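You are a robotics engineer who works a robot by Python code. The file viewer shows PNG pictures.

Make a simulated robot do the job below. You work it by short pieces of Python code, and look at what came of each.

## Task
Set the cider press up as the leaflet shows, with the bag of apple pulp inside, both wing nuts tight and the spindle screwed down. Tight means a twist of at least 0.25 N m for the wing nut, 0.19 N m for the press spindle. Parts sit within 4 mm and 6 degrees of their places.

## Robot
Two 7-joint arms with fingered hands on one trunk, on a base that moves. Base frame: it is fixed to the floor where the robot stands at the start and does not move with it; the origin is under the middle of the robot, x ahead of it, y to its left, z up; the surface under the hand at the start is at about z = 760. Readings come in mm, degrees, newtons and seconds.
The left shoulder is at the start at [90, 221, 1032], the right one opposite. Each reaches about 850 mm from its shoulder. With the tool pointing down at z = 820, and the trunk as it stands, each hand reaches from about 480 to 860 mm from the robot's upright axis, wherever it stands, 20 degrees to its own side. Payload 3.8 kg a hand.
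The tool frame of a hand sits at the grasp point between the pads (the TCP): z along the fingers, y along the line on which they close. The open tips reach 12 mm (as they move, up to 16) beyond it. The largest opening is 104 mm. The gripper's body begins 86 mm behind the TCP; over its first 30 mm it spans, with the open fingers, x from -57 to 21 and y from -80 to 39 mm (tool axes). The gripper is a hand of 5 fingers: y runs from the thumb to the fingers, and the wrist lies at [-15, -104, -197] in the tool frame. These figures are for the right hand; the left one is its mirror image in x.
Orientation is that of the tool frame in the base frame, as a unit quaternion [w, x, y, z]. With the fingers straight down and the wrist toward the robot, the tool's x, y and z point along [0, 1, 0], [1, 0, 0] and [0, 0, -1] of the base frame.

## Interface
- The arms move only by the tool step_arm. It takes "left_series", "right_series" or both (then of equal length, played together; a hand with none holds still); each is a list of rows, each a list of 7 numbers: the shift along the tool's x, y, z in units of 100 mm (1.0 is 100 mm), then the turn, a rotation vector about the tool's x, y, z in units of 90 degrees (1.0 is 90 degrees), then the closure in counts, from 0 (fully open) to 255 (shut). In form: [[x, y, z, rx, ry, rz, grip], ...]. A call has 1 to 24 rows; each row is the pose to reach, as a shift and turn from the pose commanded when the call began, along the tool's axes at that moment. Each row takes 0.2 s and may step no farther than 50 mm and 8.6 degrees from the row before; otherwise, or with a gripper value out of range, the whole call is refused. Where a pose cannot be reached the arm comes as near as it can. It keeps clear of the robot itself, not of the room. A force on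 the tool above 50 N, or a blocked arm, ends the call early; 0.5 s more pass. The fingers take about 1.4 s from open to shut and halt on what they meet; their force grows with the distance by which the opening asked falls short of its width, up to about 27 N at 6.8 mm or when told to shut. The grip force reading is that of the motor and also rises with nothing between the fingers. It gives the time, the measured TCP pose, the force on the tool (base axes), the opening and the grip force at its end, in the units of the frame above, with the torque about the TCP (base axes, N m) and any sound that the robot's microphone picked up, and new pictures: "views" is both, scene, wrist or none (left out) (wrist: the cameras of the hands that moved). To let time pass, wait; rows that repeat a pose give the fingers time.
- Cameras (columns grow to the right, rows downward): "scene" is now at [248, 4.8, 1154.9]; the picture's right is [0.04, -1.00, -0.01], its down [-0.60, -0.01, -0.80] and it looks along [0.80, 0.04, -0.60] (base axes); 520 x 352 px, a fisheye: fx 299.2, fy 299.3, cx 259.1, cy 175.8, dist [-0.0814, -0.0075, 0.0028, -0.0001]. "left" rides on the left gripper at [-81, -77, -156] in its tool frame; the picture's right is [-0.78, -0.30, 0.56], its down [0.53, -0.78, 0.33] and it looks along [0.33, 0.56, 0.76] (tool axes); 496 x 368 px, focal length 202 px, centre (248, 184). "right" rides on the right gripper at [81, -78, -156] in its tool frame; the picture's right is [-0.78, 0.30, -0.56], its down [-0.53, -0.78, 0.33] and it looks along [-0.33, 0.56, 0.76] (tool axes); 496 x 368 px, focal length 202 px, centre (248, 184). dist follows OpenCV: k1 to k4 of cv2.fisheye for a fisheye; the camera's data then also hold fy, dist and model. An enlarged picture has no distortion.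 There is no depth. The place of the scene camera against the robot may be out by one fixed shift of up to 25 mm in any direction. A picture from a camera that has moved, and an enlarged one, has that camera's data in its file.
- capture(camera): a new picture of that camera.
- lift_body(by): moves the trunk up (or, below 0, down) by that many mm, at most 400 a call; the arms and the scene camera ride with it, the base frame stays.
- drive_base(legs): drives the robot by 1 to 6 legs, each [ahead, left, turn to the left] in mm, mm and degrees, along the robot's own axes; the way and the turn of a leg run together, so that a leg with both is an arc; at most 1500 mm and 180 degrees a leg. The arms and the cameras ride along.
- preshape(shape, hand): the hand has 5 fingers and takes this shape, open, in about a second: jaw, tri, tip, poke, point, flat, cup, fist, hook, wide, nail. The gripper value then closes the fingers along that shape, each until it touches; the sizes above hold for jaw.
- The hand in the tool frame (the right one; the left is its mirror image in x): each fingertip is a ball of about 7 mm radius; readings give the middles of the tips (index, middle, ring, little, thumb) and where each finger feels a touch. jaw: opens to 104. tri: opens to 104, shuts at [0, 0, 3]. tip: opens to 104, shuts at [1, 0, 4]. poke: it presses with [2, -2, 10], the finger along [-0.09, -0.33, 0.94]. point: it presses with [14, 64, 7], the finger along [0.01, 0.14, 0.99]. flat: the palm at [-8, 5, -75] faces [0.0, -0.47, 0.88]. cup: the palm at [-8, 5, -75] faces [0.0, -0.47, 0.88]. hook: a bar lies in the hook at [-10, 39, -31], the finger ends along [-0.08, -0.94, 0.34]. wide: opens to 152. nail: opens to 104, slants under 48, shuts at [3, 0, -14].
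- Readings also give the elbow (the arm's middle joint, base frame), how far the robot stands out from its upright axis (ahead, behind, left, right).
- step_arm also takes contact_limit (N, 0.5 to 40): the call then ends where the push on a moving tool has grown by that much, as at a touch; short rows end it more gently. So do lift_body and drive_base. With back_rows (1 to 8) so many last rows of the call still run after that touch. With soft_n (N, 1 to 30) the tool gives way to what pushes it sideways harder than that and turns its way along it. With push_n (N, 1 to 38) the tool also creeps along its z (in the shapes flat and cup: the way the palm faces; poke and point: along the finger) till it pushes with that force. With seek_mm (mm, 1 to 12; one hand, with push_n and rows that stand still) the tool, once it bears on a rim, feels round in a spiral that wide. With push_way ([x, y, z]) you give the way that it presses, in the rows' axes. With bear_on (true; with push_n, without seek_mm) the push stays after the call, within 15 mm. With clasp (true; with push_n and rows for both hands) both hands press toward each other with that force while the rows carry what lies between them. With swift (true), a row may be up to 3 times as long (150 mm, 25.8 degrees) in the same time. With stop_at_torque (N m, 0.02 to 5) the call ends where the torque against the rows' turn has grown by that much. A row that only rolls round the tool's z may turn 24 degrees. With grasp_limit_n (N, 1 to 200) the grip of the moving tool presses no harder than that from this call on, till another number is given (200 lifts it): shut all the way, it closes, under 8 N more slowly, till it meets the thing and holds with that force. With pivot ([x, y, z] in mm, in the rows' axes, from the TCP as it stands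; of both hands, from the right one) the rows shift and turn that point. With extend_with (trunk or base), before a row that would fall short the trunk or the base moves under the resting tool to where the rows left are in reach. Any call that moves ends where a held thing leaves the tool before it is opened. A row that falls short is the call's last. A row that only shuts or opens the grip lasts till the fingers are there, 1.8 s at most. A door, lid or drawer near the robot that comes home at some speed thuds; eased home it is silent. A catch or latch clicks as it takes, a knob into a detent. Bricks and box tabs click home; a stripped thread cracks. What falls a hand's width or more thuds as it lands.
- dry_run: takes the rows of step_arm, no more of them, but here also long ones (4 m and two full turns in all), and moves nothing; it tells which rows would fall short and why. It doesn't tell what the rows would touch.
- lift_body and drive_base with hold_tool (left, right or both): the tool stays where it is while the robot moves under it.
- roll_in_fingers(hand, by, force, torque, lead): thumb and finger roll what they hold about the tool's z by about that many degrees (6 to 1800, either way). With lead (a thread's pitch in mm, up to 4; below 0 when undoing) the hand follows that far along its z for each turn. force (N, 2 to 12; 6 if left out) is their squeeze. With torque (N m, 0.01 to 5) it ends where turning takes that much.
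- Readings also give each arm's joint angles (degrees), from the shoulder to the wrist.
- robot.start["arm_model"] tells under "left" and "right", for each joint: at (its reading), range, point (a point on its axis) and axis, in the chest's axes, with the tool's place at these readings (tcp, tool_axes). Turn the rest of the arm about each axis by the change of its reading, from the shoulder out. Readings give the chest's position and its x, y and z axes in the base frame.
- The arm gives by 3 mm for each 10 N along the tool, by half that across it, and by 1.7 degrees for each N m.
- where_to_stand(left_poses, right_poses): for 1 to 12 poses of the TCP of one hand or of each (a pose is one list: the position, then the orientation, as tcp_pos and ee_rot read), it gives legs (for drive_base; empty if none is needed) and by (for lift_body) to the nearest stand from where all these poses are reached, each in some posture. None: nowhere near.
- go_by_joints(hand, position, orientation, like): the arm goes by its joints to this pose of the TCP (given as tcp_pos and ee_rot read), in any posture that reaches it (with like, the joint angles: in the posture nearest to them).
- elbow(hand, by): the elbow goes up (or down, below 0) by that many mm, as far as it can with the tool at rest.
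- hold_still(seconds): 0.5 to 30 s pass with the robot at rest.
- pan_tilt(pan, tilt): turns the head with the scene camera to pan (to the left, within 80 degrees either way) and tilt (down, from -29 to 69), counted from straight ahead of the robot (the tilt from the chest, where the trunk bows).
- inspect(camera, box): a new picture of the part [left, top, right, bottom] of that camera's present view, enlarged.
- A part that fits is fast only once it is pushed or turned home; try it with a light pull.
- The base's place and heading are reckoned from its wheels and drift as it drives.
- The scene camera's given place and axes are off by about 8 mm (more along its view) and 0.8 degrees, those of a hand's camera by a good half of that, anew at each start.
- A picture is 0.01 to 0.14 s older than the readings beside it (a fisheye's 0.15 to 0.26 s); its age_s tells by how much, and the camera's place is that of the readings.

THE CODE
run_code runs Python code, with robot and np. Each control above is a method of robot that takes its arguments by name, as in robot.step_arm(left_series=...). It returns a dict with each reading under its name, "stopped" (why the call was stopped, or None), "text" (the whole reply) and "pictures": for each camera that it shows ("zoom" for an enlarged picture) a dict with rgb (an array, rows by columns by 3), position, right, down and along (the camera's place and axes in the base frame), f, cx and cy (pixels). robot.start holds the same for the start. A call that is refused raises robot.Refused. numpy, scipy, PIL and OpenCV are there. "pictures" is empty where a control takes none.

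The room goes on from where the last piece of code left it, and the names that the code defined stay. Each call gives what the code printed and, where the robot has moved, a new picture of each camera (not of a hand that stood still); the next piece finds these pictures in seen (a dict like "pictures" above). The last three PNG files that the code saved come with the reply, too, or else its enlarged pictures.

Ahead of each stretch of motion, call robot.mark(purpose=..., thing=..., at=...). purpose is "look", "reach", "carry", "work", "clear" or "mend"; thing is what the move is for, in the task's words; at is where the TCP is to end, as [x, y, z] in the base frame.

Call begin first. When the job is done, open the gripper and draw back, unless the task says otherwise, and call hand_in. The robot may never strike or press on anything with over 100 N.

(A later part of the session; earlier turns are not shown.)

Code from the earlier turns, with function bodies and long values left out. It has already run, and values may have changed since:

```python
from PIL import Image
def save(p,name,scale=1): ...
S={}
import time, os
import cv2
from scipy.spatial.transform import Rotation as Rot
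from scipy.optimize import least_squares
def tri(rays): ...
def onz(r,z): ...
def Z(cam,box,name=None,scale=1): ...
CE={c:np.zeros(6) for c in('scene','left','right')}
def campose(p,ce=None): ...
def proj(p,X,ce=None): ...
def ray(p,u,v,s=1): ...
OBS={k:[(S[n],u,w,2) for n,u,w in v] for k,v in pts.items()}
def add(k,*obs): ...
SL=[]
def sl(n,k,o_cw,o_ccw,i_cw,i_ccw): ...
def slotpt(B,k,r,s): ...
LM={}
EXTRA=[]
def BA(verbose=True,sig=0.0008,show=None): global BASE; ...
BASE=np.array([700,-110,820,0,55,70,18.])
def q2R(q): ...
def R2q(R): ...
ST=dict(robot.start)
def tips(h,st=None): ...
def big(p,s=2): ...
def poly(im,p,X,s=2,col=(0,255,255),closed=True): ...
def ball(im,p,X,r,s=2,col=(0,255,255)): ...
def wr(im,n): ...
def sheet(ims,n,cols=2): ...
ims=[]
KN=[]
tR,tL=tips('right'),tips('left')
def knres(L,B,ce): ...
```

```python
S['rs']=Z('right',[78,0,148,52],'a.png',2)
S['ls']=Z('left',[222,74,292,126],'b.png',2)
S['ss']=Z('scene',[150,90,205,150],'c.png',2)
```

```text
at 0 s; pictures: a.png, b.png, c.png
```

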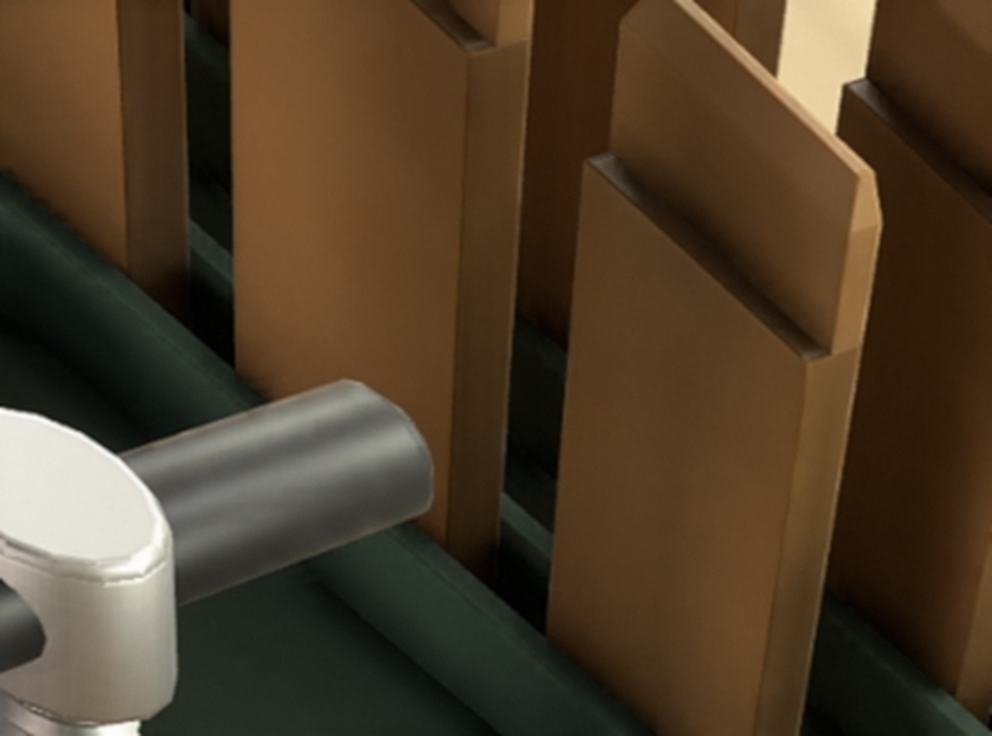

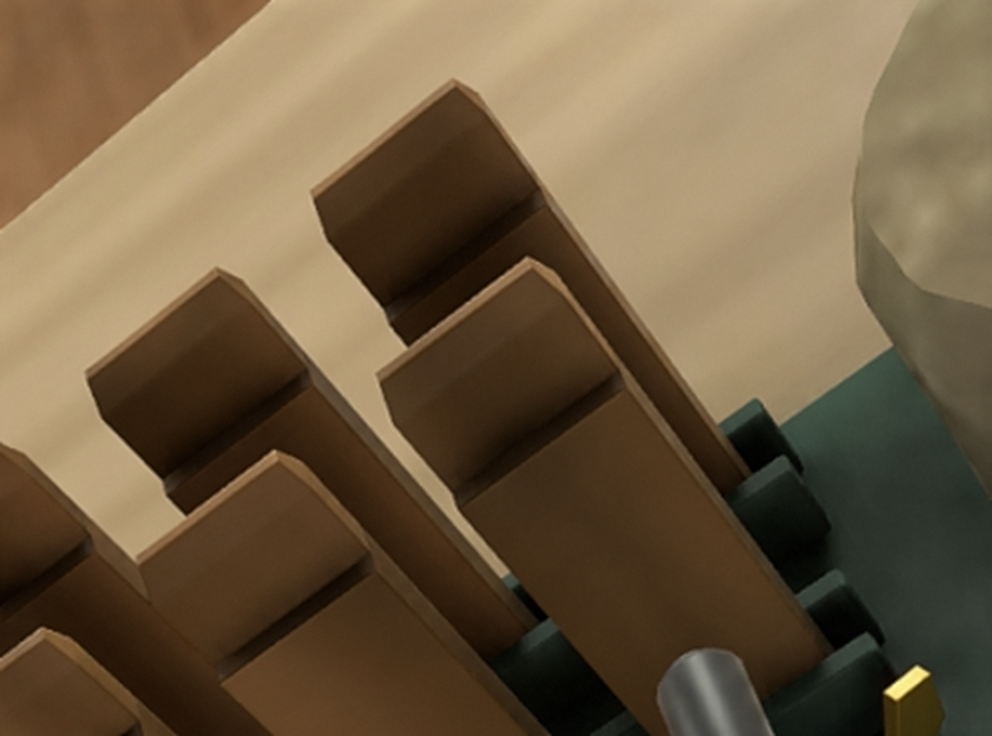

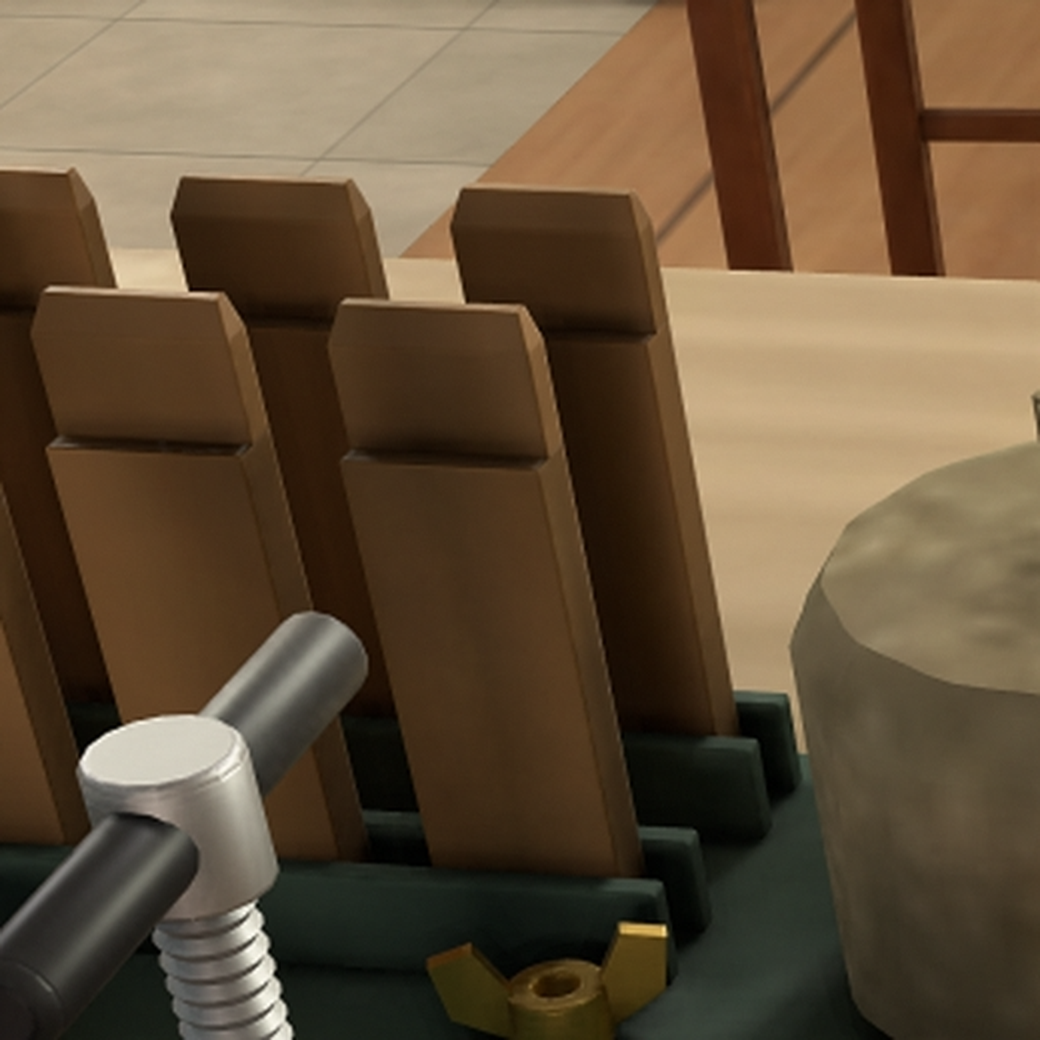

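```python
add('F1shR',('ss',539,465),('rs',808,361),('ls',625,388))
add('F1shL',('ss',341,461),('rs',584,162),('ls',461,507))
add('F1tR',('ss',522,305),('rs',864,171),('ls',528,261))
add('F1tL',('ss',344,301),('ls',380,376))
add('F1shRb',('rs',860,347),('ss',567,450))
add('F1tenRf',('rs',832,352),('ss',549,456))
add('B1tR',('ss',633,191),('ls',453,83));add('B1tL',('ss',463,188),('ls',313,192))
add('B1shR',('ss',647,339),('ls',546,207))
add('F2tR',('ss',221,293),('ls',275,454));add('F2tL',('ss',47,288),('ls',137,564))
add('B2tR',('ss',351,180),('ls',217,271));add('B2tL',('ss',180,178),('ls',88,375))
add('F2shR',('ss',240,455),('rs',467,53),('ls',371,571))
add('rail',('ss',662,882),('ls',868,633))
add('F3tR',('staves',314,358),('lst',384,358));add('F4tR',('staves',113,349),('lst',273,442))
add('B3tR',('staves',420,278),('lst',362,262));add('B4tR',('staves',228,270),('lst',257,346))
add('F5tR',('hoop',338,55),('lst',172,521));add('B5tR',('staves',38,262),('lst',158,424))
add('lugR',('hoop',750,545),('lst',765,641),('rr',322,244))
BA()
```

```text
scene [  2.51  14.79 -11.23] [ 0.23 -0.66 -0.36]
left [-0.14  0.38 -1.  ] [-0.13  0.12 -0.59]
right [7.39 4.24 4.56] [ 0.21  0.12 -0.24]
BASE [ 754.77 -163.22  824.32] -2.371148764772138 [67.24 84.44 20.91] sd [1.68 1.04 1.46] rms 0.8571262827341474
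beamholeR [570.53 224.38 799.12] [0.99 0.67 1.28] [0.47 1.   1.13]
nutA [571.53 173.68 780.39] [1.04 0.59 1.47] [0.6  0.55 0.53]
plug [617.15 223.97 804.2 ] [1.17 0.7  1.43] [1.3  0.78 1.75]
plate [705.77 152.62 825.16] [1.49 0.59 1.42] [0.91 1.88 0.81]
spindle [717.9  246.1  880.98] [1.49 0.78 1.21] [0.99 1.19 0.57]
nutB [815.12 233.46 781.78] [2.26 0.98 1.85] [0.57 0.69 0.41]
knot [842.41 126.86 883.81] [2.11 0.71 1.33] [1.19 0.83 0.07]
spouthole [ 620.39 -157.27  800.37] [1.48 1.02 1.87] [0.14 0.14]
postLtop [761.66 -28.31 989.7 ] [1.91 0.62 1.04] [0.32 0.82]
postLsh [761.62 -28.52 947.59] [1.91 0.63 1.21] [0.3  0.93]
pegN [566.32 108.89 777.22] [1.08 0.53 1.55] [0.12 0.11]
pegW [617.87 274.08 782.19] [1.25 0.9  1.6 ] [1.63 1.52 0.81]
washA [623.13 324.6  780.19] [1.36 1.05 1.68] [0.22 0.19]
beamnut [581.67 358.19 806.56] [1.16 1.1  1.54] [0.69 0.6 ]
beamc1 [585.32 204.87 799.03] [1.03 0.62 1.27] [0.75 0.81 0.9 ]
beamc2 [552.55 207.28 798.87] [0.94 0.64 1.28] [1.02 1.04 2.56]
matFR [909.76  50.75 767.95] [2.73 0.96 1.72] [1.44 1.02]
matNR [535.63  81.6  767.86] [1.05 0.56 1.65] [1.86 1.75]
blkLn [741.39 -11.47 800.51] [1.76 0.69 1.67] [1.45 1.05 0.65]
F1shR [841.21 227.87 869.19] [2.24 0.92 1.45] [1.31 0.45 0.83]
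F1shL [842.69 262.52 869.83] [2.3  1.04 1.46] [0.37 0.53 0.61]
F1tR [850.7  228.83 894.48] [2.25 0.92 1.33] [0.78 0.69 0.41]
F1tL [852.59 259.94 894.69] [2.74 1.04 1.58] [0.18 0.12]
F1shRb [853.74 227.09 867.25] [3.27 1.46 2.08] [0.47 0.75]
F1tenRf [845.71 227.02 869.6 ] [3.16 1.43 2.02] [0.16 0.25]
B1tR [905.44 224.25 893.94] [3.18 1.01 1.66] [0.61 0.4 ]
B1tL [907.25 255.35 894.48] [3.33 1.13 1.73] [1.1  0.71]
B1shR [894.16 223.18 869.94] [3.14 1.01 1.79] [1.48 0.92]
F2tR [855.12 282.45 894.69] [2.84 1.15 1.62] [0.34 0.23]
F2tL [857.24 314.02 894.35] [2.98 1.33 1.69] [0.66 0.45]
B2tR [909.74 277.61 894.15] [3.42 1.24 1.75] [0.43 0.29]
B2tL [909.96 308.62 895.12] [3.6  1.42 1.83] [1.27 0.81]
F2shR [846.97 282.31 868.19] [2.38 1.13 1.5 ] [0.83 1.06 0.53]
rail [838.44 219.01 789.06] [2.7  0.97 2.05] [0.09 0.07]
F3tR [859.34 336.42 894.75] [3.11 1.48 1.75] [0.93 0.63]
F4tR [864.46 389.42 894.52] [3.41 1.88 1.88] [0.72 0.51]
B3tR [913.49 331.27 894.33] [3.7  1.57 1.86] [0.13 0.09]
B4tR [917.59 384.21 894.6 ] [4.04 1.99 2.  ] [0.01 0.01]
F5tR [867.43 441.2  894.92] [3.72 2.35 2.01] [0.35 0.26]
B5tR [922.48 437.74 894.73] [4.45 2.52 2.16] [0.15 0.11]
lugR [743.47 283.72 787.92] [1.85 1.04 1.72] [0.65 0.23 0.45]
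at 0 s; pictures: none, as the robot has not moved
```

```python
def Rz(a): return Rot.from_euler('z',a,degrees=True).as_matrix()
R0=np.array([[0,1,0],[1,0,0],[0,0,-1.]])
def RT(psi,roll=0,pitch=0): return Rz(psi)@R0@Rot.from_euler('y',roll,degrees=True).as_matrix()@Rot.from_euler('x',pitch,degrees=True).as_matrix()
for x in (850,950,1050,1150,1250):
    r=robot.where_to_stand(left_poses=[[x,300,880]+R2q(RT(0))]);print(x,r['text'])
r=robot.where_to_stand(left_poses=[[850,245,880]+R2q(RT(-5)),[831,-166,930]+R2q(RT(178))]);print(r['text'])
r=robot.where_to_stand(right_poses=[[850,245,880]+R2q(RT(-5)),[831,-166,930]+R2q(RT(178))]);print(r['text'])
S['low']=Z('scene',[0,170,260,352],'a.png',2);S['low2']=Z('scene',[260,170,520,352],'b.png',2)
S['llow']=Z('left',[150,150,496,368],'c.png',2)
```

```text
850 legs: [[150.0, 0.0, 0.0]]
by: -100.0
950 legs: [[300.0, 0.0, 0.0]]
by: 0.0
1050 legs: [[375.0, 0.0, 0.0]]
by: 0.0
1150 legs: [[375.0, 150.0, 0.0], [0.0, 0.0, -30.0]]
by: 0.0
1250 legs: [[375.0, 150.0, 0.0], [0.0, 0.0, -30.0]]
by: 0.0
legs: [[300.0, -150.0, 0.0], [0.0, 0.0, -30.0]]
by: 0.0
legs: [[375.0, 75.0, 0.0]]
by: 0.0
at 0 s; pictures: scene, a.png, b.png, c.png
```

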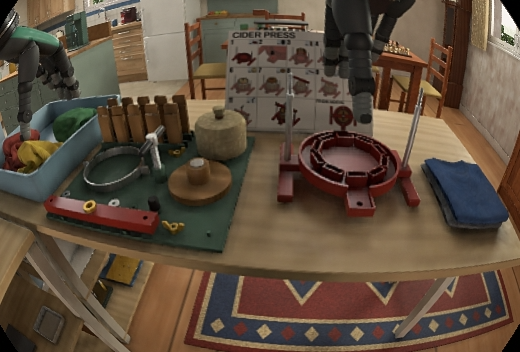

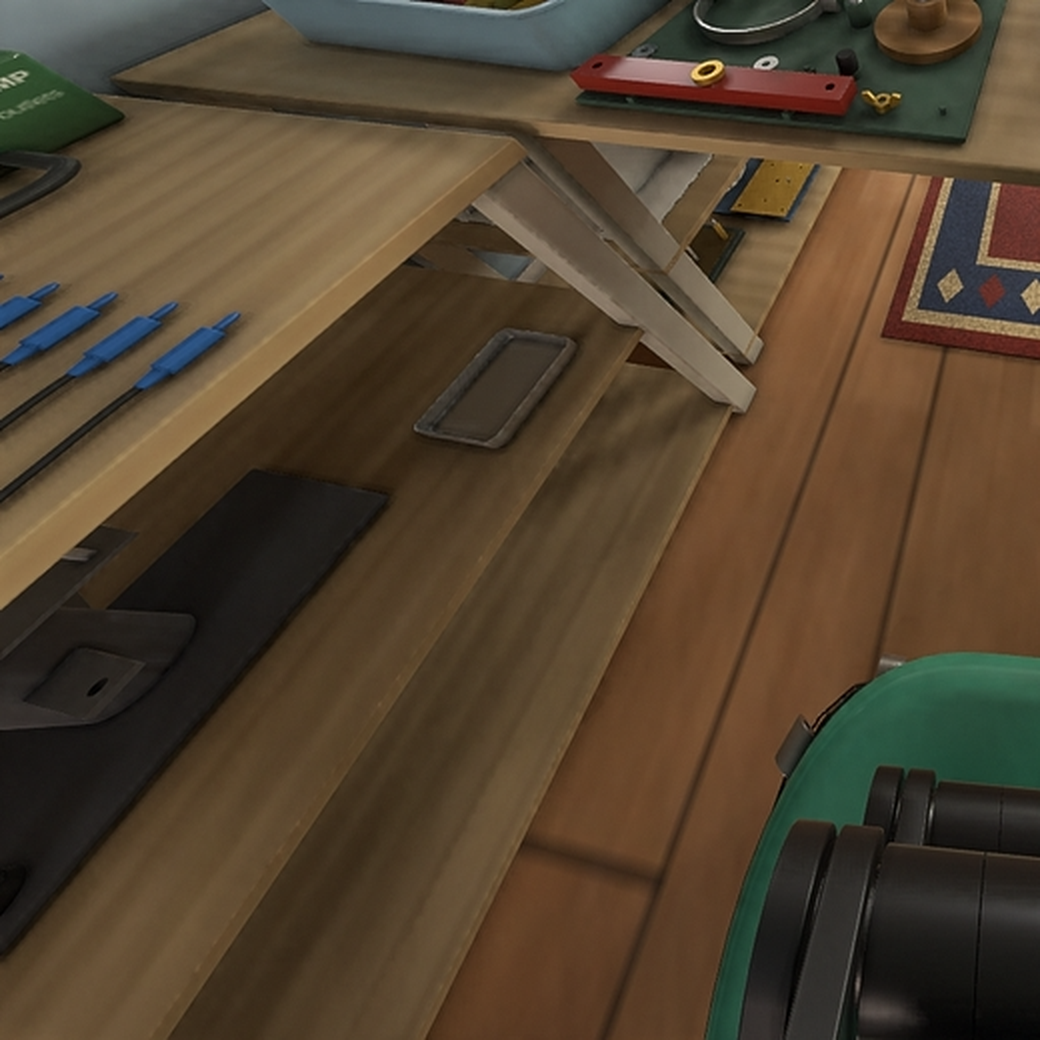

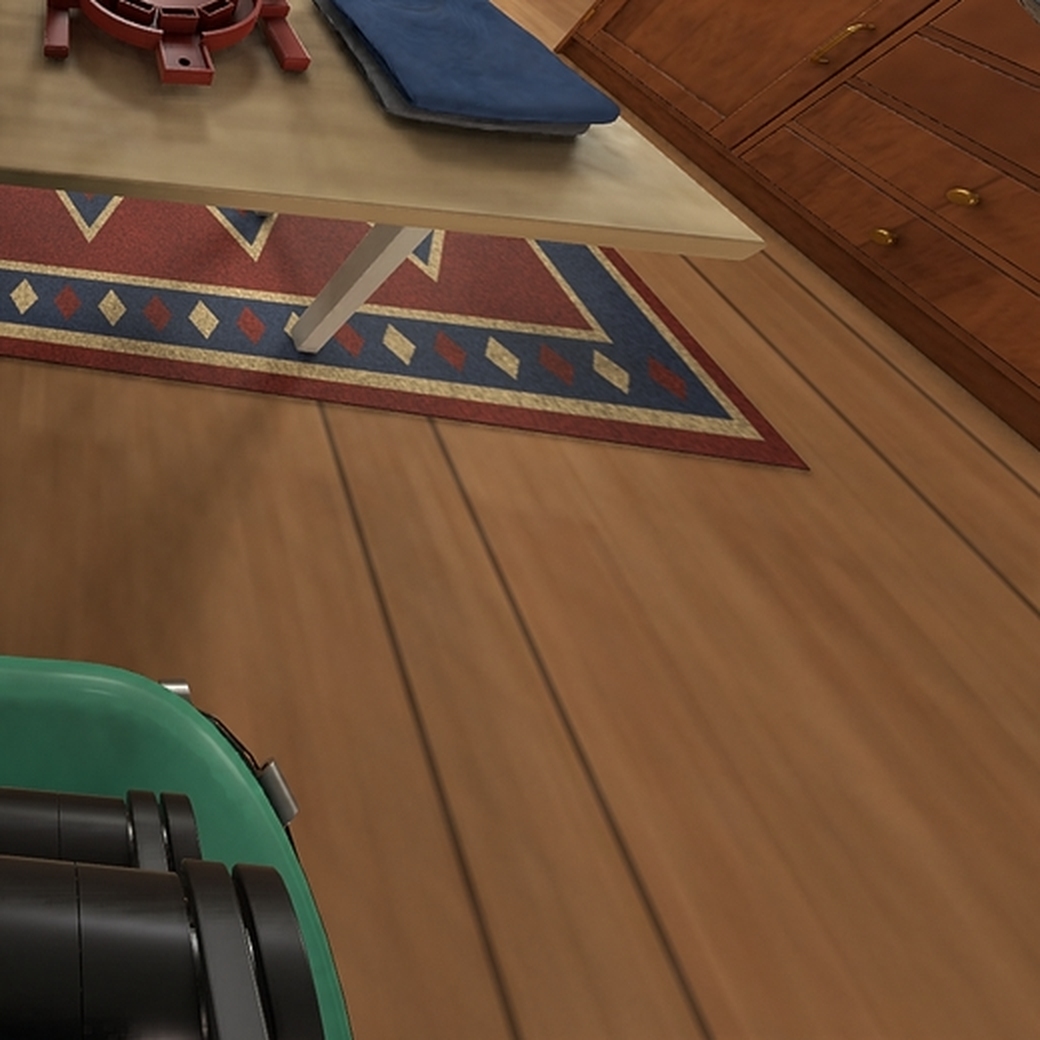

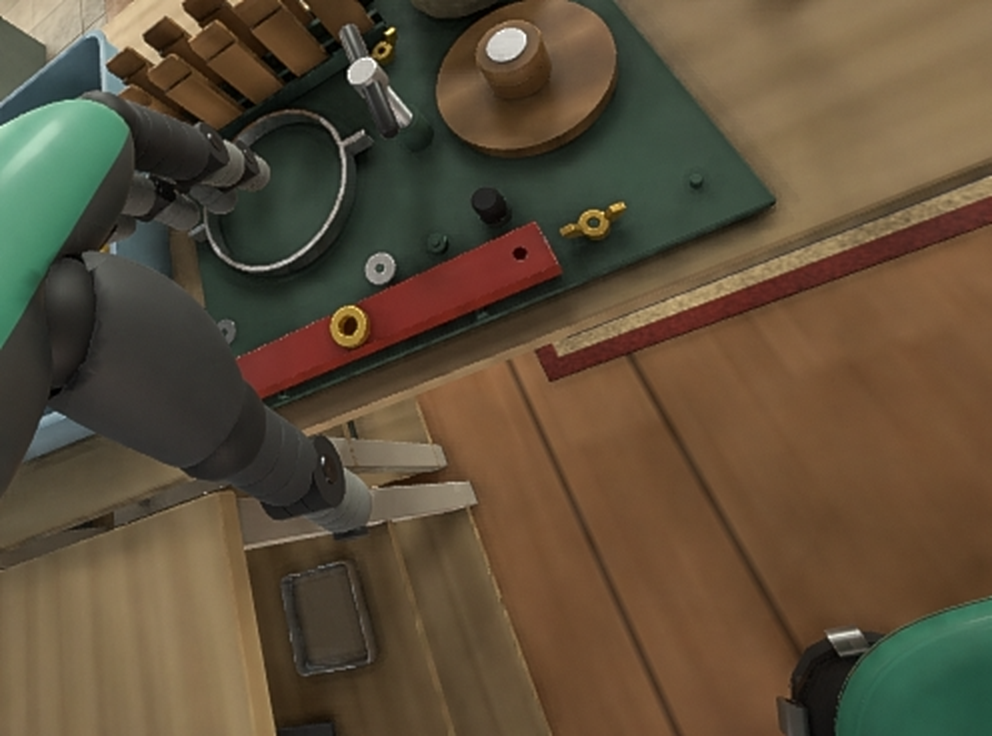

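```python
for n,u,v,z,l in [('low',520,140,760,'side table corner'),('low',0,575,760,'side edge'),('low',1040,150,760,'table edge'),('low',600,124,760,'table edge'),('low2',762,240,760,'table R corner'),('low2',0,172,760,'edge'),
 ('low',745,410,0,'leg L1'),('low',760,362,0,'leg L2'),('low2',310,352,0,'leg R'),('low',430,1040,30,'low shelf'),('low',950,655,250,'base front L @250'),('low2',100,662,250,'base front R @250'),('low',778,770,200,'wheel L@200'),('low2',298,815,200,'wheel R@200'),('low',810,822,550,'knee L@550'),('low2',270,866,550,'knee R@550')]:
    print(l,onz(ray(S[n],u,v,2),z))
print(tri([ray(S['low'],890,660,2),ray(S['llow'],843,635,2)]),tri([ray(S['low'],790,745,2),ray(S['llow'],785,715,2)]))
S['leafS']=Z('scene',[220,20,385,140],'a.png',2);S['leafR']=Z('right',[185,0,365,160],'b.png',2)
AM=robot.start['arm_model']
CH0=(np.array(ST['chest position']),np.array(ST['chest axes']).T)
def rotm(a,t):
    K=np.array([[0,-a[2],a[1]],[a[2],0,-a[0]],[-a[1],a[0],0]]);return np.eye(3)+np.sin(t)*K+(1-np.cos(t))*K@K
for h in AM:
    m=AM[h];m['P']=np.array(m['point']);m['A']=np.array(m['axis']);m['A']/=np.linalg.norm(m['A'],axis=1)[:,None];m['q0']=np.array(m['at']);m['rg']=np.array(m['range'])
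def fk(h,q,ch=None,full=False):
    m=AM[h];c,C=ch or CH0;R=C.copy();t=c.copy();Ps=[];As=[]
    for i in range(7):
        Ps.append(R@m['P'][i]+t);As.append(R@m['A'][i])
        Ri=rotm(m['A'][i],np.radians(q[i]-m['q0'][i]));t=t+R@(m['P'][i]-Ri@m['P'][i]);R=R@Ri
    p=R@np.array(m['tcp'])+t;Rt=R@np.array(m['tool_axes']).T
    return (p,Rt,np.array(Ps),np.array(As)) if full else (p,Rt)
for h in AM:
    p,R,Ps,As=fk(h,ST[h+'_joint angles'],full=True);print(h,p,R,Ps,(Ps[4:]-p)@R,As[6]@R)
```

```text
side table corner [521.08 539.94 760.  ]
side edge [229.41 560.33 760.  ]
table edge [529.77   6.54 760.  ]
table edge [544.72 472.94 760.  ]
table R corner [ 464.12 -595.26  760.  ]
edge [503.41  33.55 760.  ]
leg L1 [486.38 566.68   0.  ]
leg L2 [564.04 576.49   0.  ]
leg R [ 633.59 -572.03    0.  ]
low shelf [-31.68 608.78  30.  ]
base front L @250 [227.51  97.51 250.  ]
base front R @250 [231.72 -82.78 250.  ]
wheel L@200 [145.33 273.78 200.  ]
wheel R@200 [ 148.55 -280.12  200.  ]
knee L@550 [160.1 144.5 550. ]
knee R@550 [ 161.2  -152.19  550.  ]
(array([220.  , 177.6 , 176.56]), [0.11533532549653634, 0.11533532549645668]) (array([157.41, 281.36, 147.03]), [1.3054742705607958, 1.3054742705609732])
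left [ 501.48  283.66 1047.93] [[-0.  1.  0.]
 [ 1.  0. -0.]
 [-0.  0. -1.]] [[  90.74  150.1  1032.39]
 [  90.74  219.1  1032.38]
 [ 137.39  290.19 1011.25]
 [ 265.02  450.38  984.45]
 [ 322.31  414.9  1070.1 ]
 [ 396.95  298.53 1245.19]
 [ 430.1   298.65 1201.26]] [[ 131.6  -178.87  -22.32]
 [  14.93 -104.43 -197.29]
 [  15.02  -71.29 -153.35]] [-0.  -0.6 -0.8]
right [ 492.75  -68.92 1061.32] [[ 0.  1. -0.]
 [ 1. -0. -0.]
 [-0. -0. -1.]] [[  90.74 -154.   1032.42]
 [  90.74 -223.1  1032.42]
 [ 164.26 -269.75 1041.55]
 [ 347.12 -357.66 1080.55]
 [ 378.73 -274.75 1143.88]
 [ 388.35  -83.69 1258.66]
 [ 421.48  -83.75 1214.71]] [[-205.94 -113.95  -82.38]
 [ -14.99 -104.4  -197.33]
 [ -14.99  -71.27 -153.38]] [0.  0.6 0.8]
at 0 s; pictures: a.png, b.png
```

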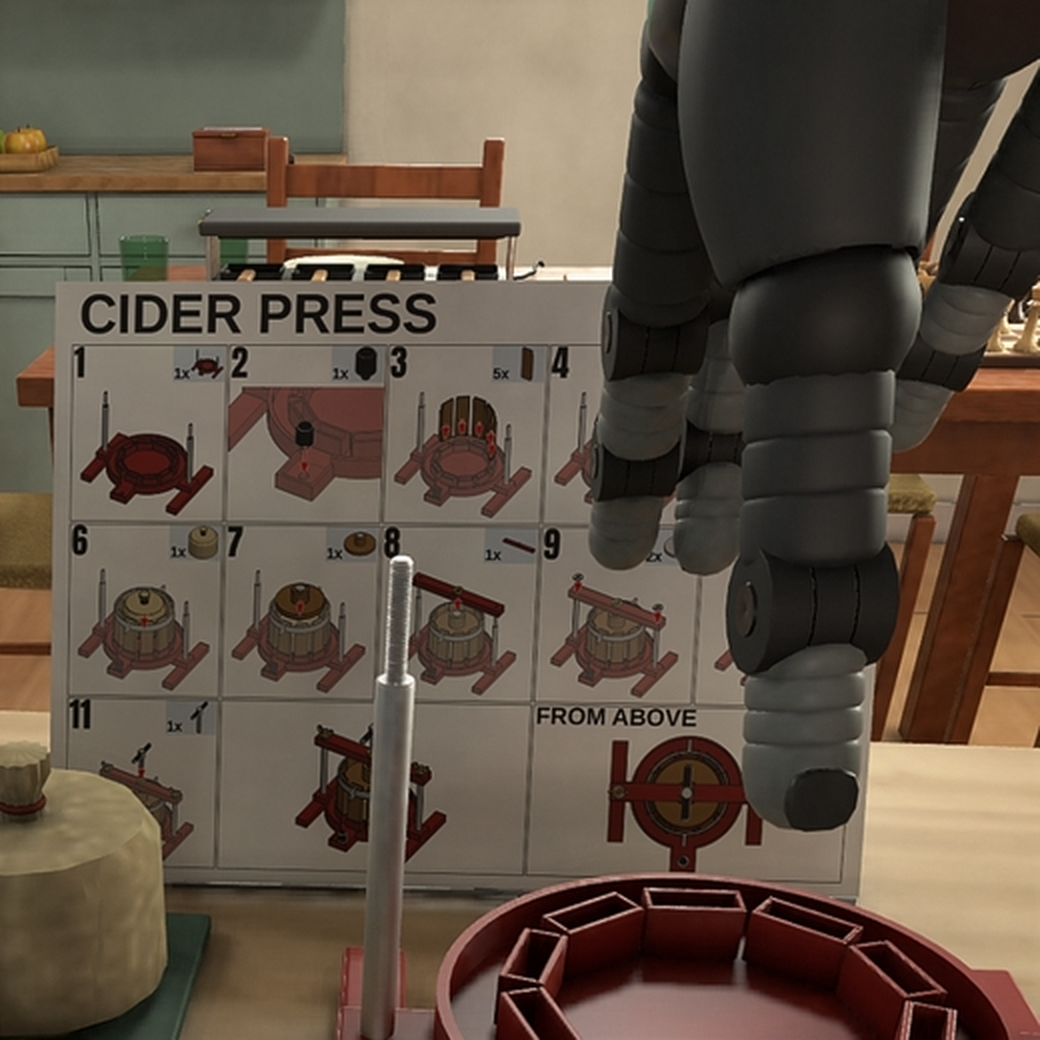

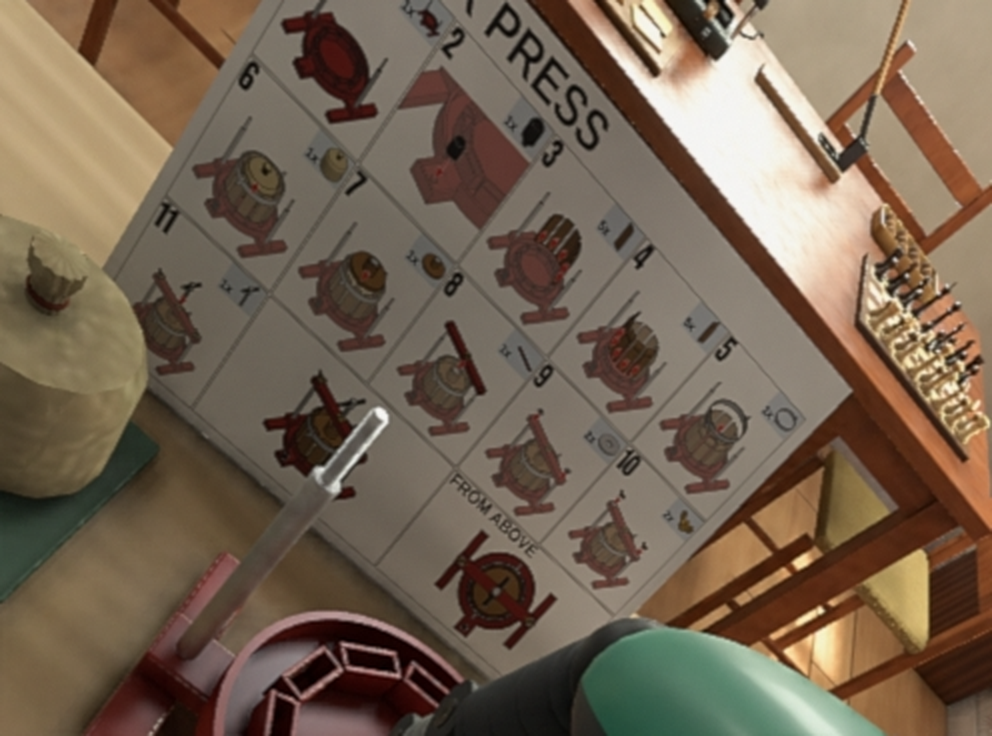

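```python
LP=[]
for a,b in [((383,524),(462,252)),((543,525),(541,349)),((535,703),(454,468)),((527,874),(378,566)),((387,345),(548,128)),((218,699),(269,300))]:
    X,e=tri([ray(S['leafS'],*a,2),ray(S['leafR'],*b,2)]);print(X,np.array(e));LP.append(X)
LP=np.array(LP);c=LP.mean(0);n=np.linalg.svd(LP-c)[2][2]
def onplane(r,c,n): o,d=r;return o+d*((c-o)@n)/(d@n)
print(onplane(ray(S['leafS'],56,283,2),c,n),onplane(ray(S['leafR'],850,393,2),c,n),onplane(ray(S['leafS'],857,895,2),c,n))
def ik(h,p,R,q,ch=None,it=60,margin=3):
    m=AM[h];q=np.array(q,float);lo=m['rg'][:,0]+margin;hi=m['rg'][:,1]-margin
    for k in range(it):
        pp,RR,Ps,As=fk(h,q,ch,True)
        e=np.concatenate([p-pp,200*Rot.from_matrix(R@RR.T).as_rotvec()])
        if np.linalg.norm(e)<0.3: return q,0.
        J=np.concatenate([np.cross(As,pp-Ps),200*As],1).T
        n=np.linalg.norm(e);e=e*min(1,80/n)
        free=np.ones(7,bool)
        for _ in range(3):
            Jf=J*free;dq=np.degrees(Jf.T@np.linalg.solve(Jf@Jf.T+100*np.eye(6),e))
            bad=((q<=lo+1e-6)&(dq<0))|((q>=hi-1e-6)&(dq>0))
            if not bad.any(): break
            free&=~bad
        q=np.clip(q+dq,lo,hi)
    return q,n
def chest(dx,dy,th=0,dz=0):
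    c,C=CH0;return Rz(th)@(c-[-2.4,-.7,0])+[dx,dy,dz],Rz(th)@C
def ring(k,r=74.,z=915.):
    a=BASE[3]+np.radians(36*k);return np.array([BASE[0]+r*np.cos(a),BASE[1]+r*np.sin(a),z])
rng=np.random.default_rng(0)
def ikall(h,p,R,ch,n=12):
    m=AM[h];out=[]
    for i in range(n):
        q,e=ik(h,p,R,rng.uniform(m['rg'][:,0],m['rg'][:,1]),ch,it=40)
        if e==0: out.append(q)
    return out
t=time.time();print(np.array(ikall('left',np.array([850,245,880.]),RT(-5),chest(250,0))),time.time()-t)
```

```text
[1082.77  -34.5   911.38] [1.16 1.16]
[1047.85 -112.03  920.21] [3.74 3.74]
[ 988.76 -111.45  849.38] [1.27 1.27]
[ 953.96 -113.23  770.88] [0.19 0.19]
[1072.55  -30.75 1000.26] [2.41 2.41]
[982.62  47.   853.01] [1.36 1.36]
[1098.75  133.87 1024.87] [1128.71 -300.06 1012.39] [ 957.47 -285.55  759.06]
[[  72.86   56.42  -41.76  108.92 -123.33   83.01 -145.86]
 [  77.06   58.71  -47.26  108.91 -121.16   80.56 -144.3 ]
 [ -11.97  142.46   16.94  108.92  -79.97   28.38 -132.8 ]
 [ -13.65  138.58   20.52  108.99   96.    -32.01   48.33]
 [ 123.27   65.   -102.27  108.95   72.81  -62.36   44.32]] 0.45253634452819824
at 0 s; pictures: none, as the robot has not moved
```

```python
def rotv(a,t):
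    t=np.asarray(t)[...,None,None];K=np.array([[0,-a[2],a[1]],[a[2],0,-a[0]],[-a[1],a[0],0]]);return np.eye(3)+np.sin(t)*K+(1-np.cos(t))*(K@K)
def ang(a,u,v):
    up=u-(u@a)[...,None]*a;vp=v-(v@a)[...,None]*a
    return np.arctan2(np.cross(up,vp)@a,(up*vp).sum(-1))
def dec3(R,a1,a2,a3):
    v=R@a3;c=a1@a2;out=[]
    al=(c*(a2@a3)-v@a1)/(c*c-1);be=(c*(v@a1)-a2@a3)/(c*c-1);x=np.cross(a1,a2)
    g=np.sqrt(np.maximum(0,(1-al**2-be**2-2*al*be*c)/(x@x)))
    for s in(1,-1):
        z=al[:,None]*a1+be[:,None]*a2+s*g[:,None]*x
        t2=ang(a2,np.broadcast_to(a3,z.shape),z);t1=ang(a1,z,v)
        M=np.swapaxes(rotv(a1,t1)@rotv(a2,t2),1,2)@R;w=np.cross(a3,a2);w/=np.linalg.norm(w)
        t3=ang(a3,np.broadcast_to(w,z.shape),M@w);out.append(np.stack([t1,t2,t3],1))
    return out
PH=np.radians(np.arange(0,360,4.))
def ika(h,p,R,ch=None,margin=2):
    """all solutions over swivel: q (n,7), elbow (n,3), limit margin"""
    m=AM[h];c,C=ch or CH0;A=m['A'];Sh=m['P'][1];E=m['P'][3];W=m['P'][5];T0=np.array(m['tool_axes']).T
    U,_,Vt=np.linalg.svd(T0);T0=U@Vt
    Rt=C.T@R;w=C.T@(p-c)+Rt@(T0.T@(W-np.array(m['tcp'])));d=np.linalg.norm(w-Sh)
    if 't4' not in m:
        m['t4']=np.linspace(*m['rg'][3],143);m['d4']=np.linalg.norm(E+rotv(A[3],np.radians(m['t4']-m['q0'][3]))@(W-E)-Sh,axis=1);m['i4']=m['d4'].argmax()
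    t4,d4=m['t4'][m['i4']:],m['d4'][m['i4']:]
    if not d4[-1]<d<d4[0]: return np.zeros((0,7)),np.zeros((0,3)),np.zeros(0)
    q4=np.interp(d,d4[::-1],t4[::-1]);R4=rotv(A[3],np.radians(q4-m['q0'][3]));w0=E+R4@(W-E)-Sh
    u0=w0/np.linalg.norm(w0);u=(w-Sh)/d;ax=np.cross(u0,u);ax/=np.linalg.norm(ax)
    Ru=rotv(u,PH)@rotv(ax,np.arccos(np.clip(u0@u,-1,1)))
    Rw=np.swapaxes(Ru@R4,1,2)@(Rt@T0.T);el=(Ru@(E-Sh)+Sh)@C.T+c;Q=[]
    for a in dec3(Ru,A[0],A[1],A[2]):
        for b in dec3(Rw,A[4],A[5],A[6]):
            q=np.degrees(np.concatenate([a,np.full((len(a),1),np.radians(q4-m['q0'][3])),b],1))+m['q0'];Q.append((q+180)%360-180)
    Q=np.concatenate(Q);el=np.tile(el,(4,1));mg=np.minimum(Q-m['rg'][:,0],m['rg'][:,1]-Q).min(1);ok=mg>margin
    return Q[ok],el[ok],mg[ok]
q,el,mg=ika('left',np.array([850,245,880.]),RT(-5),chest(250,0));print(len(q),fk('left',q[5],chest(250,0)))
def best(h,p,R,ch,zmin=900):
    q,el,mg=ika(h,np.array(p,float),R,ch,0);ok=el[:,2]>zmin
    return mg[ok].max() if ok.any() else -1
def scan(h,p,ch,roll=0,step=20): return ' '.join('%3d'%b if b>0 else '  .' for b in [best(h,p,RT(a,roll),ch) for a in range(-180,180,step)])
print(' '*22,' '.join('%3d'%(a/10) for a in range(-180,180,20)))
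for dx,dy,th in [(0,0,0),(200,0,0),(300,0,0),(300,100,0),(300,-100,0),(375,75,0),(300,-150,-30)]:
    ch=chest(dx,dy,th);print(dx,dy,th)
    for h in('left','right'):
        for n,p in [('F1',[850,245,885]),('B5',[920,455,885]),('ring',[755,-163,930]),('far',[830,-166,930])]:
            print('%6s %15s'%(h,n),scan(h,p,ch))
```

```text
87 (array([849.98, 245.01, 879.96]), array([[ 0.09,  1.  , -0.  ],
       [ 1.  , -0.09,  0.  ],
       [-0.  , -0.  , -1.  ]]))
                       -18 -16 -14 -12 -10  -8  -6  -4  -2   0   2   4   6   8  10  12  14  16
0 0 0
  left              F1   .   .   .   .   .   .   .   .   .   .   .   .   .   .   .   .   .   .
  left              B5   .   .   .   .   .   .   .   .   .   .   .   .   .   .   .   .   .   .
  left            ring   .   .   .   .   .   .   .   .   .   .   .   .   .   .   .   .   .   .
  left             far   .   .   .   .   .   .   .   .   .   .   .   .   .   .   .   .   .   .
 right              F1   .   .   .   .   .   .   .   .   .   .   .   .   .   .   .   .   .   .
 right              B5   .   .   .   .   .   .   .   .   .   .   .   .   .   .   .   .   .   .
 right            ring   .   .   .   .   .   .  18  35  43  49  51  40   .   .   .   .   .   .
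 right             far   .   .   .   .   .   .   .   .   .   .   .   .   .   .   .   .   .   .
200 0 0
  left              F1   .   .   .   .  24  39  47  55  51  47  40  32  25  20  13   6   .   .
  left              B5   .   .   .   .   .   .   .   .  34  51  52  45  37  30   .   .   .   .
  left            ring   .   .   .   9  22  29  31  30  25  19  11   1   .   .   .   .   .   .
  left             far   .   .   .   .   .  13  21  22  18  12   1   .   .   .   .   .   .   .
 right              F1   .   .   .   .   .   .   .   .   .   .   .   .   .   .   .   .   .   .
 right              B5   .   .   .   .   .   .   .   .   .   .   .   .   .   .   .   .   .   .
 right            ring   2   1   3   8  12  16  20  24  27  26  28  33  41  41  37  26  15   7
 right             far   .   .   .   1   9  17  23  28  35  42  46  51  49  42  30  14   .   .
300 0 0
  left              F1   5   8  14  24  34  43  42  33  26  22  22  26  22  17  14   9   7   5
  left              B5   .   .   .   .   .   .  34  45  53  53  47  39  31  23  16  15  11   .
  left            ring   .   9  19  28  33  37  36  33  28  21  13   6   .   .   .   .   .   .
  left             far   .   .   .  16  26  31  32  30  26  19  11   3   .   .   .   .   .   .
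 right              F1   .   .   .   .   .   .   .   .   .   0   8  13  15  12   2   .   .   .
 right              B5   .   .   .   .   .   .   .   .   .   .   .   .   .   .   .   .   .   .
 right            ring  11  10   9  11  12  12  14  12   7   5   7  11  18  26  34  31  24  17
 right             far   5   3   5   8  13  17  18  22  22  20  22  27  35  42  37  28  18  10
300 100 0
  left              F1   7  12  21  30  41  46  37  30  25  23  25  26  22  18  14  10   6   5
  left              B5   .   .   .   .  16  32  43  51  52  45  42  35  26  20  14   9  12   .
  left            ring   .   .   .   5  13  17  17  13   8   0   .   .   .   .   .   .   .   .
  left             far   .   .   .   .   .   9  12  10   4   .   .   .   .   .   .   .   .   .
 right              F1   .   .   .   .   .   .   .   7  15  23  29  33  35  33  27  18   .   .
 right              B5   .   .   .   .   .   .   .   .   .   .   .   .   .   .   .   .   .   .
 right            ring   6   5   6   6   9  12  13   7   5   6  10  16  24  32  34  26  17  11
 right             far   2   1   4   7  10  14  17  23  20  21  25  32  40  37  29  20  11   5
300 -100 0
  left              F1   7   3   7  15  25  35  43  42  34  28  26  27  26  17  11   8   5   7
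  left              B5   .   .   .   .   .   .   .  23  48  55  53  45  36  28  24  26   .   .
  left            ring  14  25  36  45  44  35  28  25  25  28  25  20  15  10   6   3   3   7
  left             far   .   9  24  36  42  49  45  40  39  35  29  21  13   6   .   .   .   .
 right              F1   .   .   .   .   .   .   .   .   .   .   .   .   .   .   .   .   .   .
 right              B5   .   .   .   .   .   .   .   .   .   .   .   .   .   .   .   .   .   .
 right            ring  15  11  11  13  13  14  16  20  16  12  11  13  19  26  35  39  31  23
 right             far   6   2   3   7  13  18  20  23  28  26  26  29  35  44  44  35  24  13
375 75 0
  left              F1  13  18  25  33  37  29  21  13   8   6   8  13  20  18  14  12  11  11
  left              B5   7   3   6  14  24  33  42  46  37  30  27  28  28  21  14   8   5  10
  left            ring   .   0  10  18  22  24  22  18  11   4   .   .   .   .   .   .   .   .
  left             far   .   .   .  11  18  21  21  18  12   5   .   .   .   .   .   .   .   .
 right              F1   .   .   .   .   .   .   .   4  11  19  26  31  34  34  31  24  15   2
 right              B5   .   .   .   .   .   .   .   .   .   .   .   .   .   .   .   .   .   .
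 right            ring  12   8   6   7   8   6   0   .   .   .   .   0   7  15  21  27  24  17
 right             far   7   6   6   8   9   9  14   8   5   5   8  14  22  30  35  27  18  11
300 -150 -30
  left              F1  22  15  14  18  24  26  22  24  28  26  20  18  19  22  23  23  28  31
  left              B5   .   .   .   .   .   .   .   .  28  35  43  50  55  56  50  43   .   .
  left            ring  20  28  28  21  13   6   0   .   .   .   1   8   8   7   8   8   9  13
  left             far  13  21  29  38  30  21  14   9   7   8  12  14   9   8   6   5   6   8
 right              F1   .   .   .   .   .   .   .   .   .   .   .   .   .   .   .   .   .   .
 right              B5   .   .   .   .   .   .   .   .   .   .   .   .   .   .   .   .   .   .
 right            ring   .   .   .   .   .   .   .   5  12  19  24  27  27  23  17   8   .   .
 right             far   .   .   .   .   .   .   .   .   6  12  17  19  17  10   .   .   .   .
at 0 s; pictures: none, as the robot has not moved
```

```python
RY=-4.6
def rack(row,i,z=883.):  # tenon centre
    u=np.array([np.cos(np.radians(RY)),np.sin(np.radians(RY)),0]);v=np.array([-u[1],u[0],0])
    return np.array([850.5,244.5,z])+v*53.6*i+u*54.8*row
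def slotpsi(k): return np.degrees(BASE[3])+36*k-180
def evalstand(ch,h='left',verbose=False):
    pk={}
    for row in(0,1):
        for i in range(5):
            for rev in(0,1):
                if row==1 and rev: continue
                pk[row,i,rev]=min(best(h,rack(row,i,z),RT(RY+180*rev),ch,950) for z in(883,960))
    pl={(k,rev):min(best(h,ring(k,74,z),RT(slotpsi(k)+180*rev),ch,950) for z in(915,1030)) for k in range(10) for rev in(0,1)}
    return pk,pl
t=time.time()
for dz in(0,120,240):
  for dx,dy,th in [(300,-100,0),(360,-100,0),(330,-50,-10),(330,-120,-15),(330,-170,-5)]:
    pk,pl=evalstand(chest(dx,dy,th,dz))
    f=lambda l:' '.join('%2d'%b if b>0 else ' .' for b in l)
    print('%18s'%str((dx,dy,th,dz)),'F',f([pk[0,i,0] for i in range(5)]),'|Frev',f([pk[0,i,1] for i in range(5)]),'|B',f([pk[1,i,0] for i in range(5)]),'|slot',f([pl[k,0] for k in range(10)]),'|rev',f([pl[k,1] for k in (8,9,0,1,2)]))
print(time.time()-t)
```

```text
(300, -100, 0, 0) F 29 36 44 47 45 |Frev  1  .  .  .  . |B 41 44 44 44 43 |slot  . 11 34 22  8 16 12  0  .  . |rev 39 39 29 18  8
 (360, -100, 0, 0) F 17 24 32 42 47 |Frev  5  9  8  5  . |B 28 34 42 47 46 |slot  . 21 33 10  . 10  9  2  .  . |rev 33 30 26 15  6
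(330, -50, -10, 0) F 13 19 26 35 38 |Frev  9 11 10  8  4 |B 24 29 36 45 46 |slot  . 22 34 11  2 15  9  1  .  . |rev 37 34 24 13  6
(330, -120, -15, 0) F 18 27 29 34 35 |Frev 14 13 11  7  . |B 28 36 38 39 43 |slot  3 20 25  2  .  .  7  3  0  . |rev 22 19 18 11  3
(330, -170, -5, 0) F 28 37 44 46 46 |Frev  9  6  1  .  . |B 39 48 48 47 41 |slot  . 17 31  8  .  .  9  5  1  . |rev 25 22 20 13  4
(300, -100, 0, 120) F 28 35 43 53 58 |Frev 10 11  8  .  . |B 41 47 55 59 58 |slot  . 25 46 20  6 14 15  3  .  . |rev 42 40 37 26 19
(360, -100, 0, 120) F 16 23 31 41 49 |Frev  9 10 17 17 12 |B 27 33 41 51 58 |slot 12 32 32  8  .  8 11  2  .  . |rev 32 29 28 24 17
(330, -50, -10, 120) F 12 18 26 35 41 |Frev 13 14 20 20 17 |B 23 29 36 44 49 |slot 11 33 33  9  0 13 14  4  .  . |rev 35 32 32 22 16
(330, -120, -15, 120) F 18 26 36 37 38 |Frev 20 24 23 20 11 |B 27 35 42 42 43 |slot 17 31 24  0  .  . 18 15 12  9 |rev 20 17 16 19 14
(330, -170, -5, 120) F 28 37 45 48 51 |Frev 18 18 15  .  . |B 38 47 55 57 51 |slot 13 28 31  6  .  . 17 15 10  7 |rev 24 20 19 21 16
(300, -100, 0, 240) F 32 39 47 57 63 |Frev 13 17  .  .  . |B 45 51 59 63 47 |slot  . 31 47 20  7 15 14  2  .  . |rev 40 40 38 28 22
(360, -100, 0, 240) F 20 27 35 45 56 |Frev 15 14 18 23  . |B 31 37 45 55 66 |slot 16 39 32  8  .  8 10  2  .  . |rev 32 29 28 26 21
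(330, -50, -10, 240) F 17 22 30 38 49 |Frev 16 16 21 25 21 |B 27 33 40 48 59 |slot 19 39 33 10  1 13 13  4  .  . |rev 36 32 32 26 22
(330, -120, -15, 240) F 22 30 40 47 49 |Frev 22 27 27 23  . |B 31 39 49 54 56 |slot 24 37 24  0  .  . 19 18 17 16 |rev 20 17 17 19 20
(330, -170, -5, 240) F 32 41 51 58 52 |Frev 19 23  .  .  . |B 42 51 62 57 34 |slot 22 34 31  6  .  . 17 16 14 16 |rev 24 20 19 21 21
6.065865755081177
at 0 s; pictures: none, as the robot has not moved
```

```python
from scipy.ndimage import gaussian_filter1d
LOG=[]
def upd(r):
    for k,v in r.items():
        if k not in('pictures','text'): ST[k]=v
    ST['text']=r.get('text');LOG.append(r.get('text'))
    return r
def pose(h): return np.array(ST[h+'_tcp_pos'],float),q2R(ST[h+'_ee_rot'])
def psi_of(R): return np.degrees(np.arctan2(R[1,1],R[0,1]))
def CH(): return np.array(ST['chest position']),np.array(ST['chest axes']).T
def rep(h,r=None):
    p,R=pose(h);ps=psi_of(R);tl=np.degrees(Rot.from_matrix(RT(ps).T@R).as_rotvec())
    print(h,'t',ST['time_s'],'p',p,'psi %.1f'%ps,'tilt',tl[:2],'F',ST[h+'_force'],'T',ST[h+'_ft_torque'],'open',ST[h+'_opening'],'gf',ST[h+'_grip_force'],'q',ST[h+'_joint angles'],'stop:',ST.get('stopped'))
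    if r is not None:
        ex=[l for l in r['text'].split('\n') if not any(l.startswith(k) for k in('time_s','left_tcp','left_ee','left_force:','left_ft','left_open','left_grip','left_shape','left_fingertips','left_joint','left_elbow','right_tcp','right_ee','right_force:','right_ft','right_open','right_grip','right_shape','right_fingertips','right_joint','right_elbow','trunk tr','robot x','stands','chest','head pan'))]
        if ex: print('   ',' | '.join(ex))
def G(mm): return float(np.clip(255*(1-mm/104.),0,255))
robot.mark(purpose='reach',thing='spout plug',at=[617,224,797])
r=upd(robot.preshape(shape='tri',hand='left'));print(r['text'])
p1=Z('scene',[0,10,110,150],'a.png',2);p2=Z('left',[100,100,380,330],'b.png',2)
```

```text
time_s: 0.9
left_tcp_pos: [500.1, 285.5, 1046.5]
left_ee_rot: [0.0, 0.707, 0.707, 0.0]
left_force: [-0.3, -0.9, 0.3]
left_ft_torque: [0.01, 0.02, -0.01]
left_opening: 102.3
left_grip_force: 0.1
left_shape: tri
left_fingertips: [[-8.0, 57.9, 2.9], [8.7, 58.7, 3.7], [25.1, -7.8, -50.2], [36.1, -8.4, -54.9], [0.0, -59.4, 2.3]]
left_joint angles: [82.1, 54.2, -18.8, 115.8, 66.2, -115.2, 35.3]
left_elbow: [264.5, 451.2, 984.3]
right_tcp_pos: [493.1, -66.9, 1061.0]
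right_ee_rot: [-0.001, 0.707, 0.707, 0.001]
right_force: [0.8, -0.3, -0.1]
right_ft_torque: [0.03, 0.02, 0.0]
right_opening: 103.4
right_grip_force: 0.0
right_shape: jaw
right_fingertips: [[6.0, 58.7, 3.7], [-11.2, 59.3, 4.1], [-27.8, 59.0, -0.2], [-42.9, 57.3, -19.4], [0.5, -59.1, 2.3]]
right_joint angles: [113.5, 32.2, -57.1, 111.5, -109.1, 112.7, -111.9]
right_elbow: [347.9, -357.2, 1080.0]
trunk travel left (down, up): [-125.0, 331.0]
robot x, y, heading: [-2.4, -0.7, 0.0]
stands out: [577.0, 316.0, 532.0, 428.0]
chest position: [52.7, -1.9, 1043.4]
chest axes: [[0.9593, 0.0, -0.2825], [0.0, 1.0, -0.0001], [0.2825, 0.0001, 0.9593]]
head pan, tilt: [2.2, 20.4]
at 1 s; pictures: scene, a.png, b.png
```

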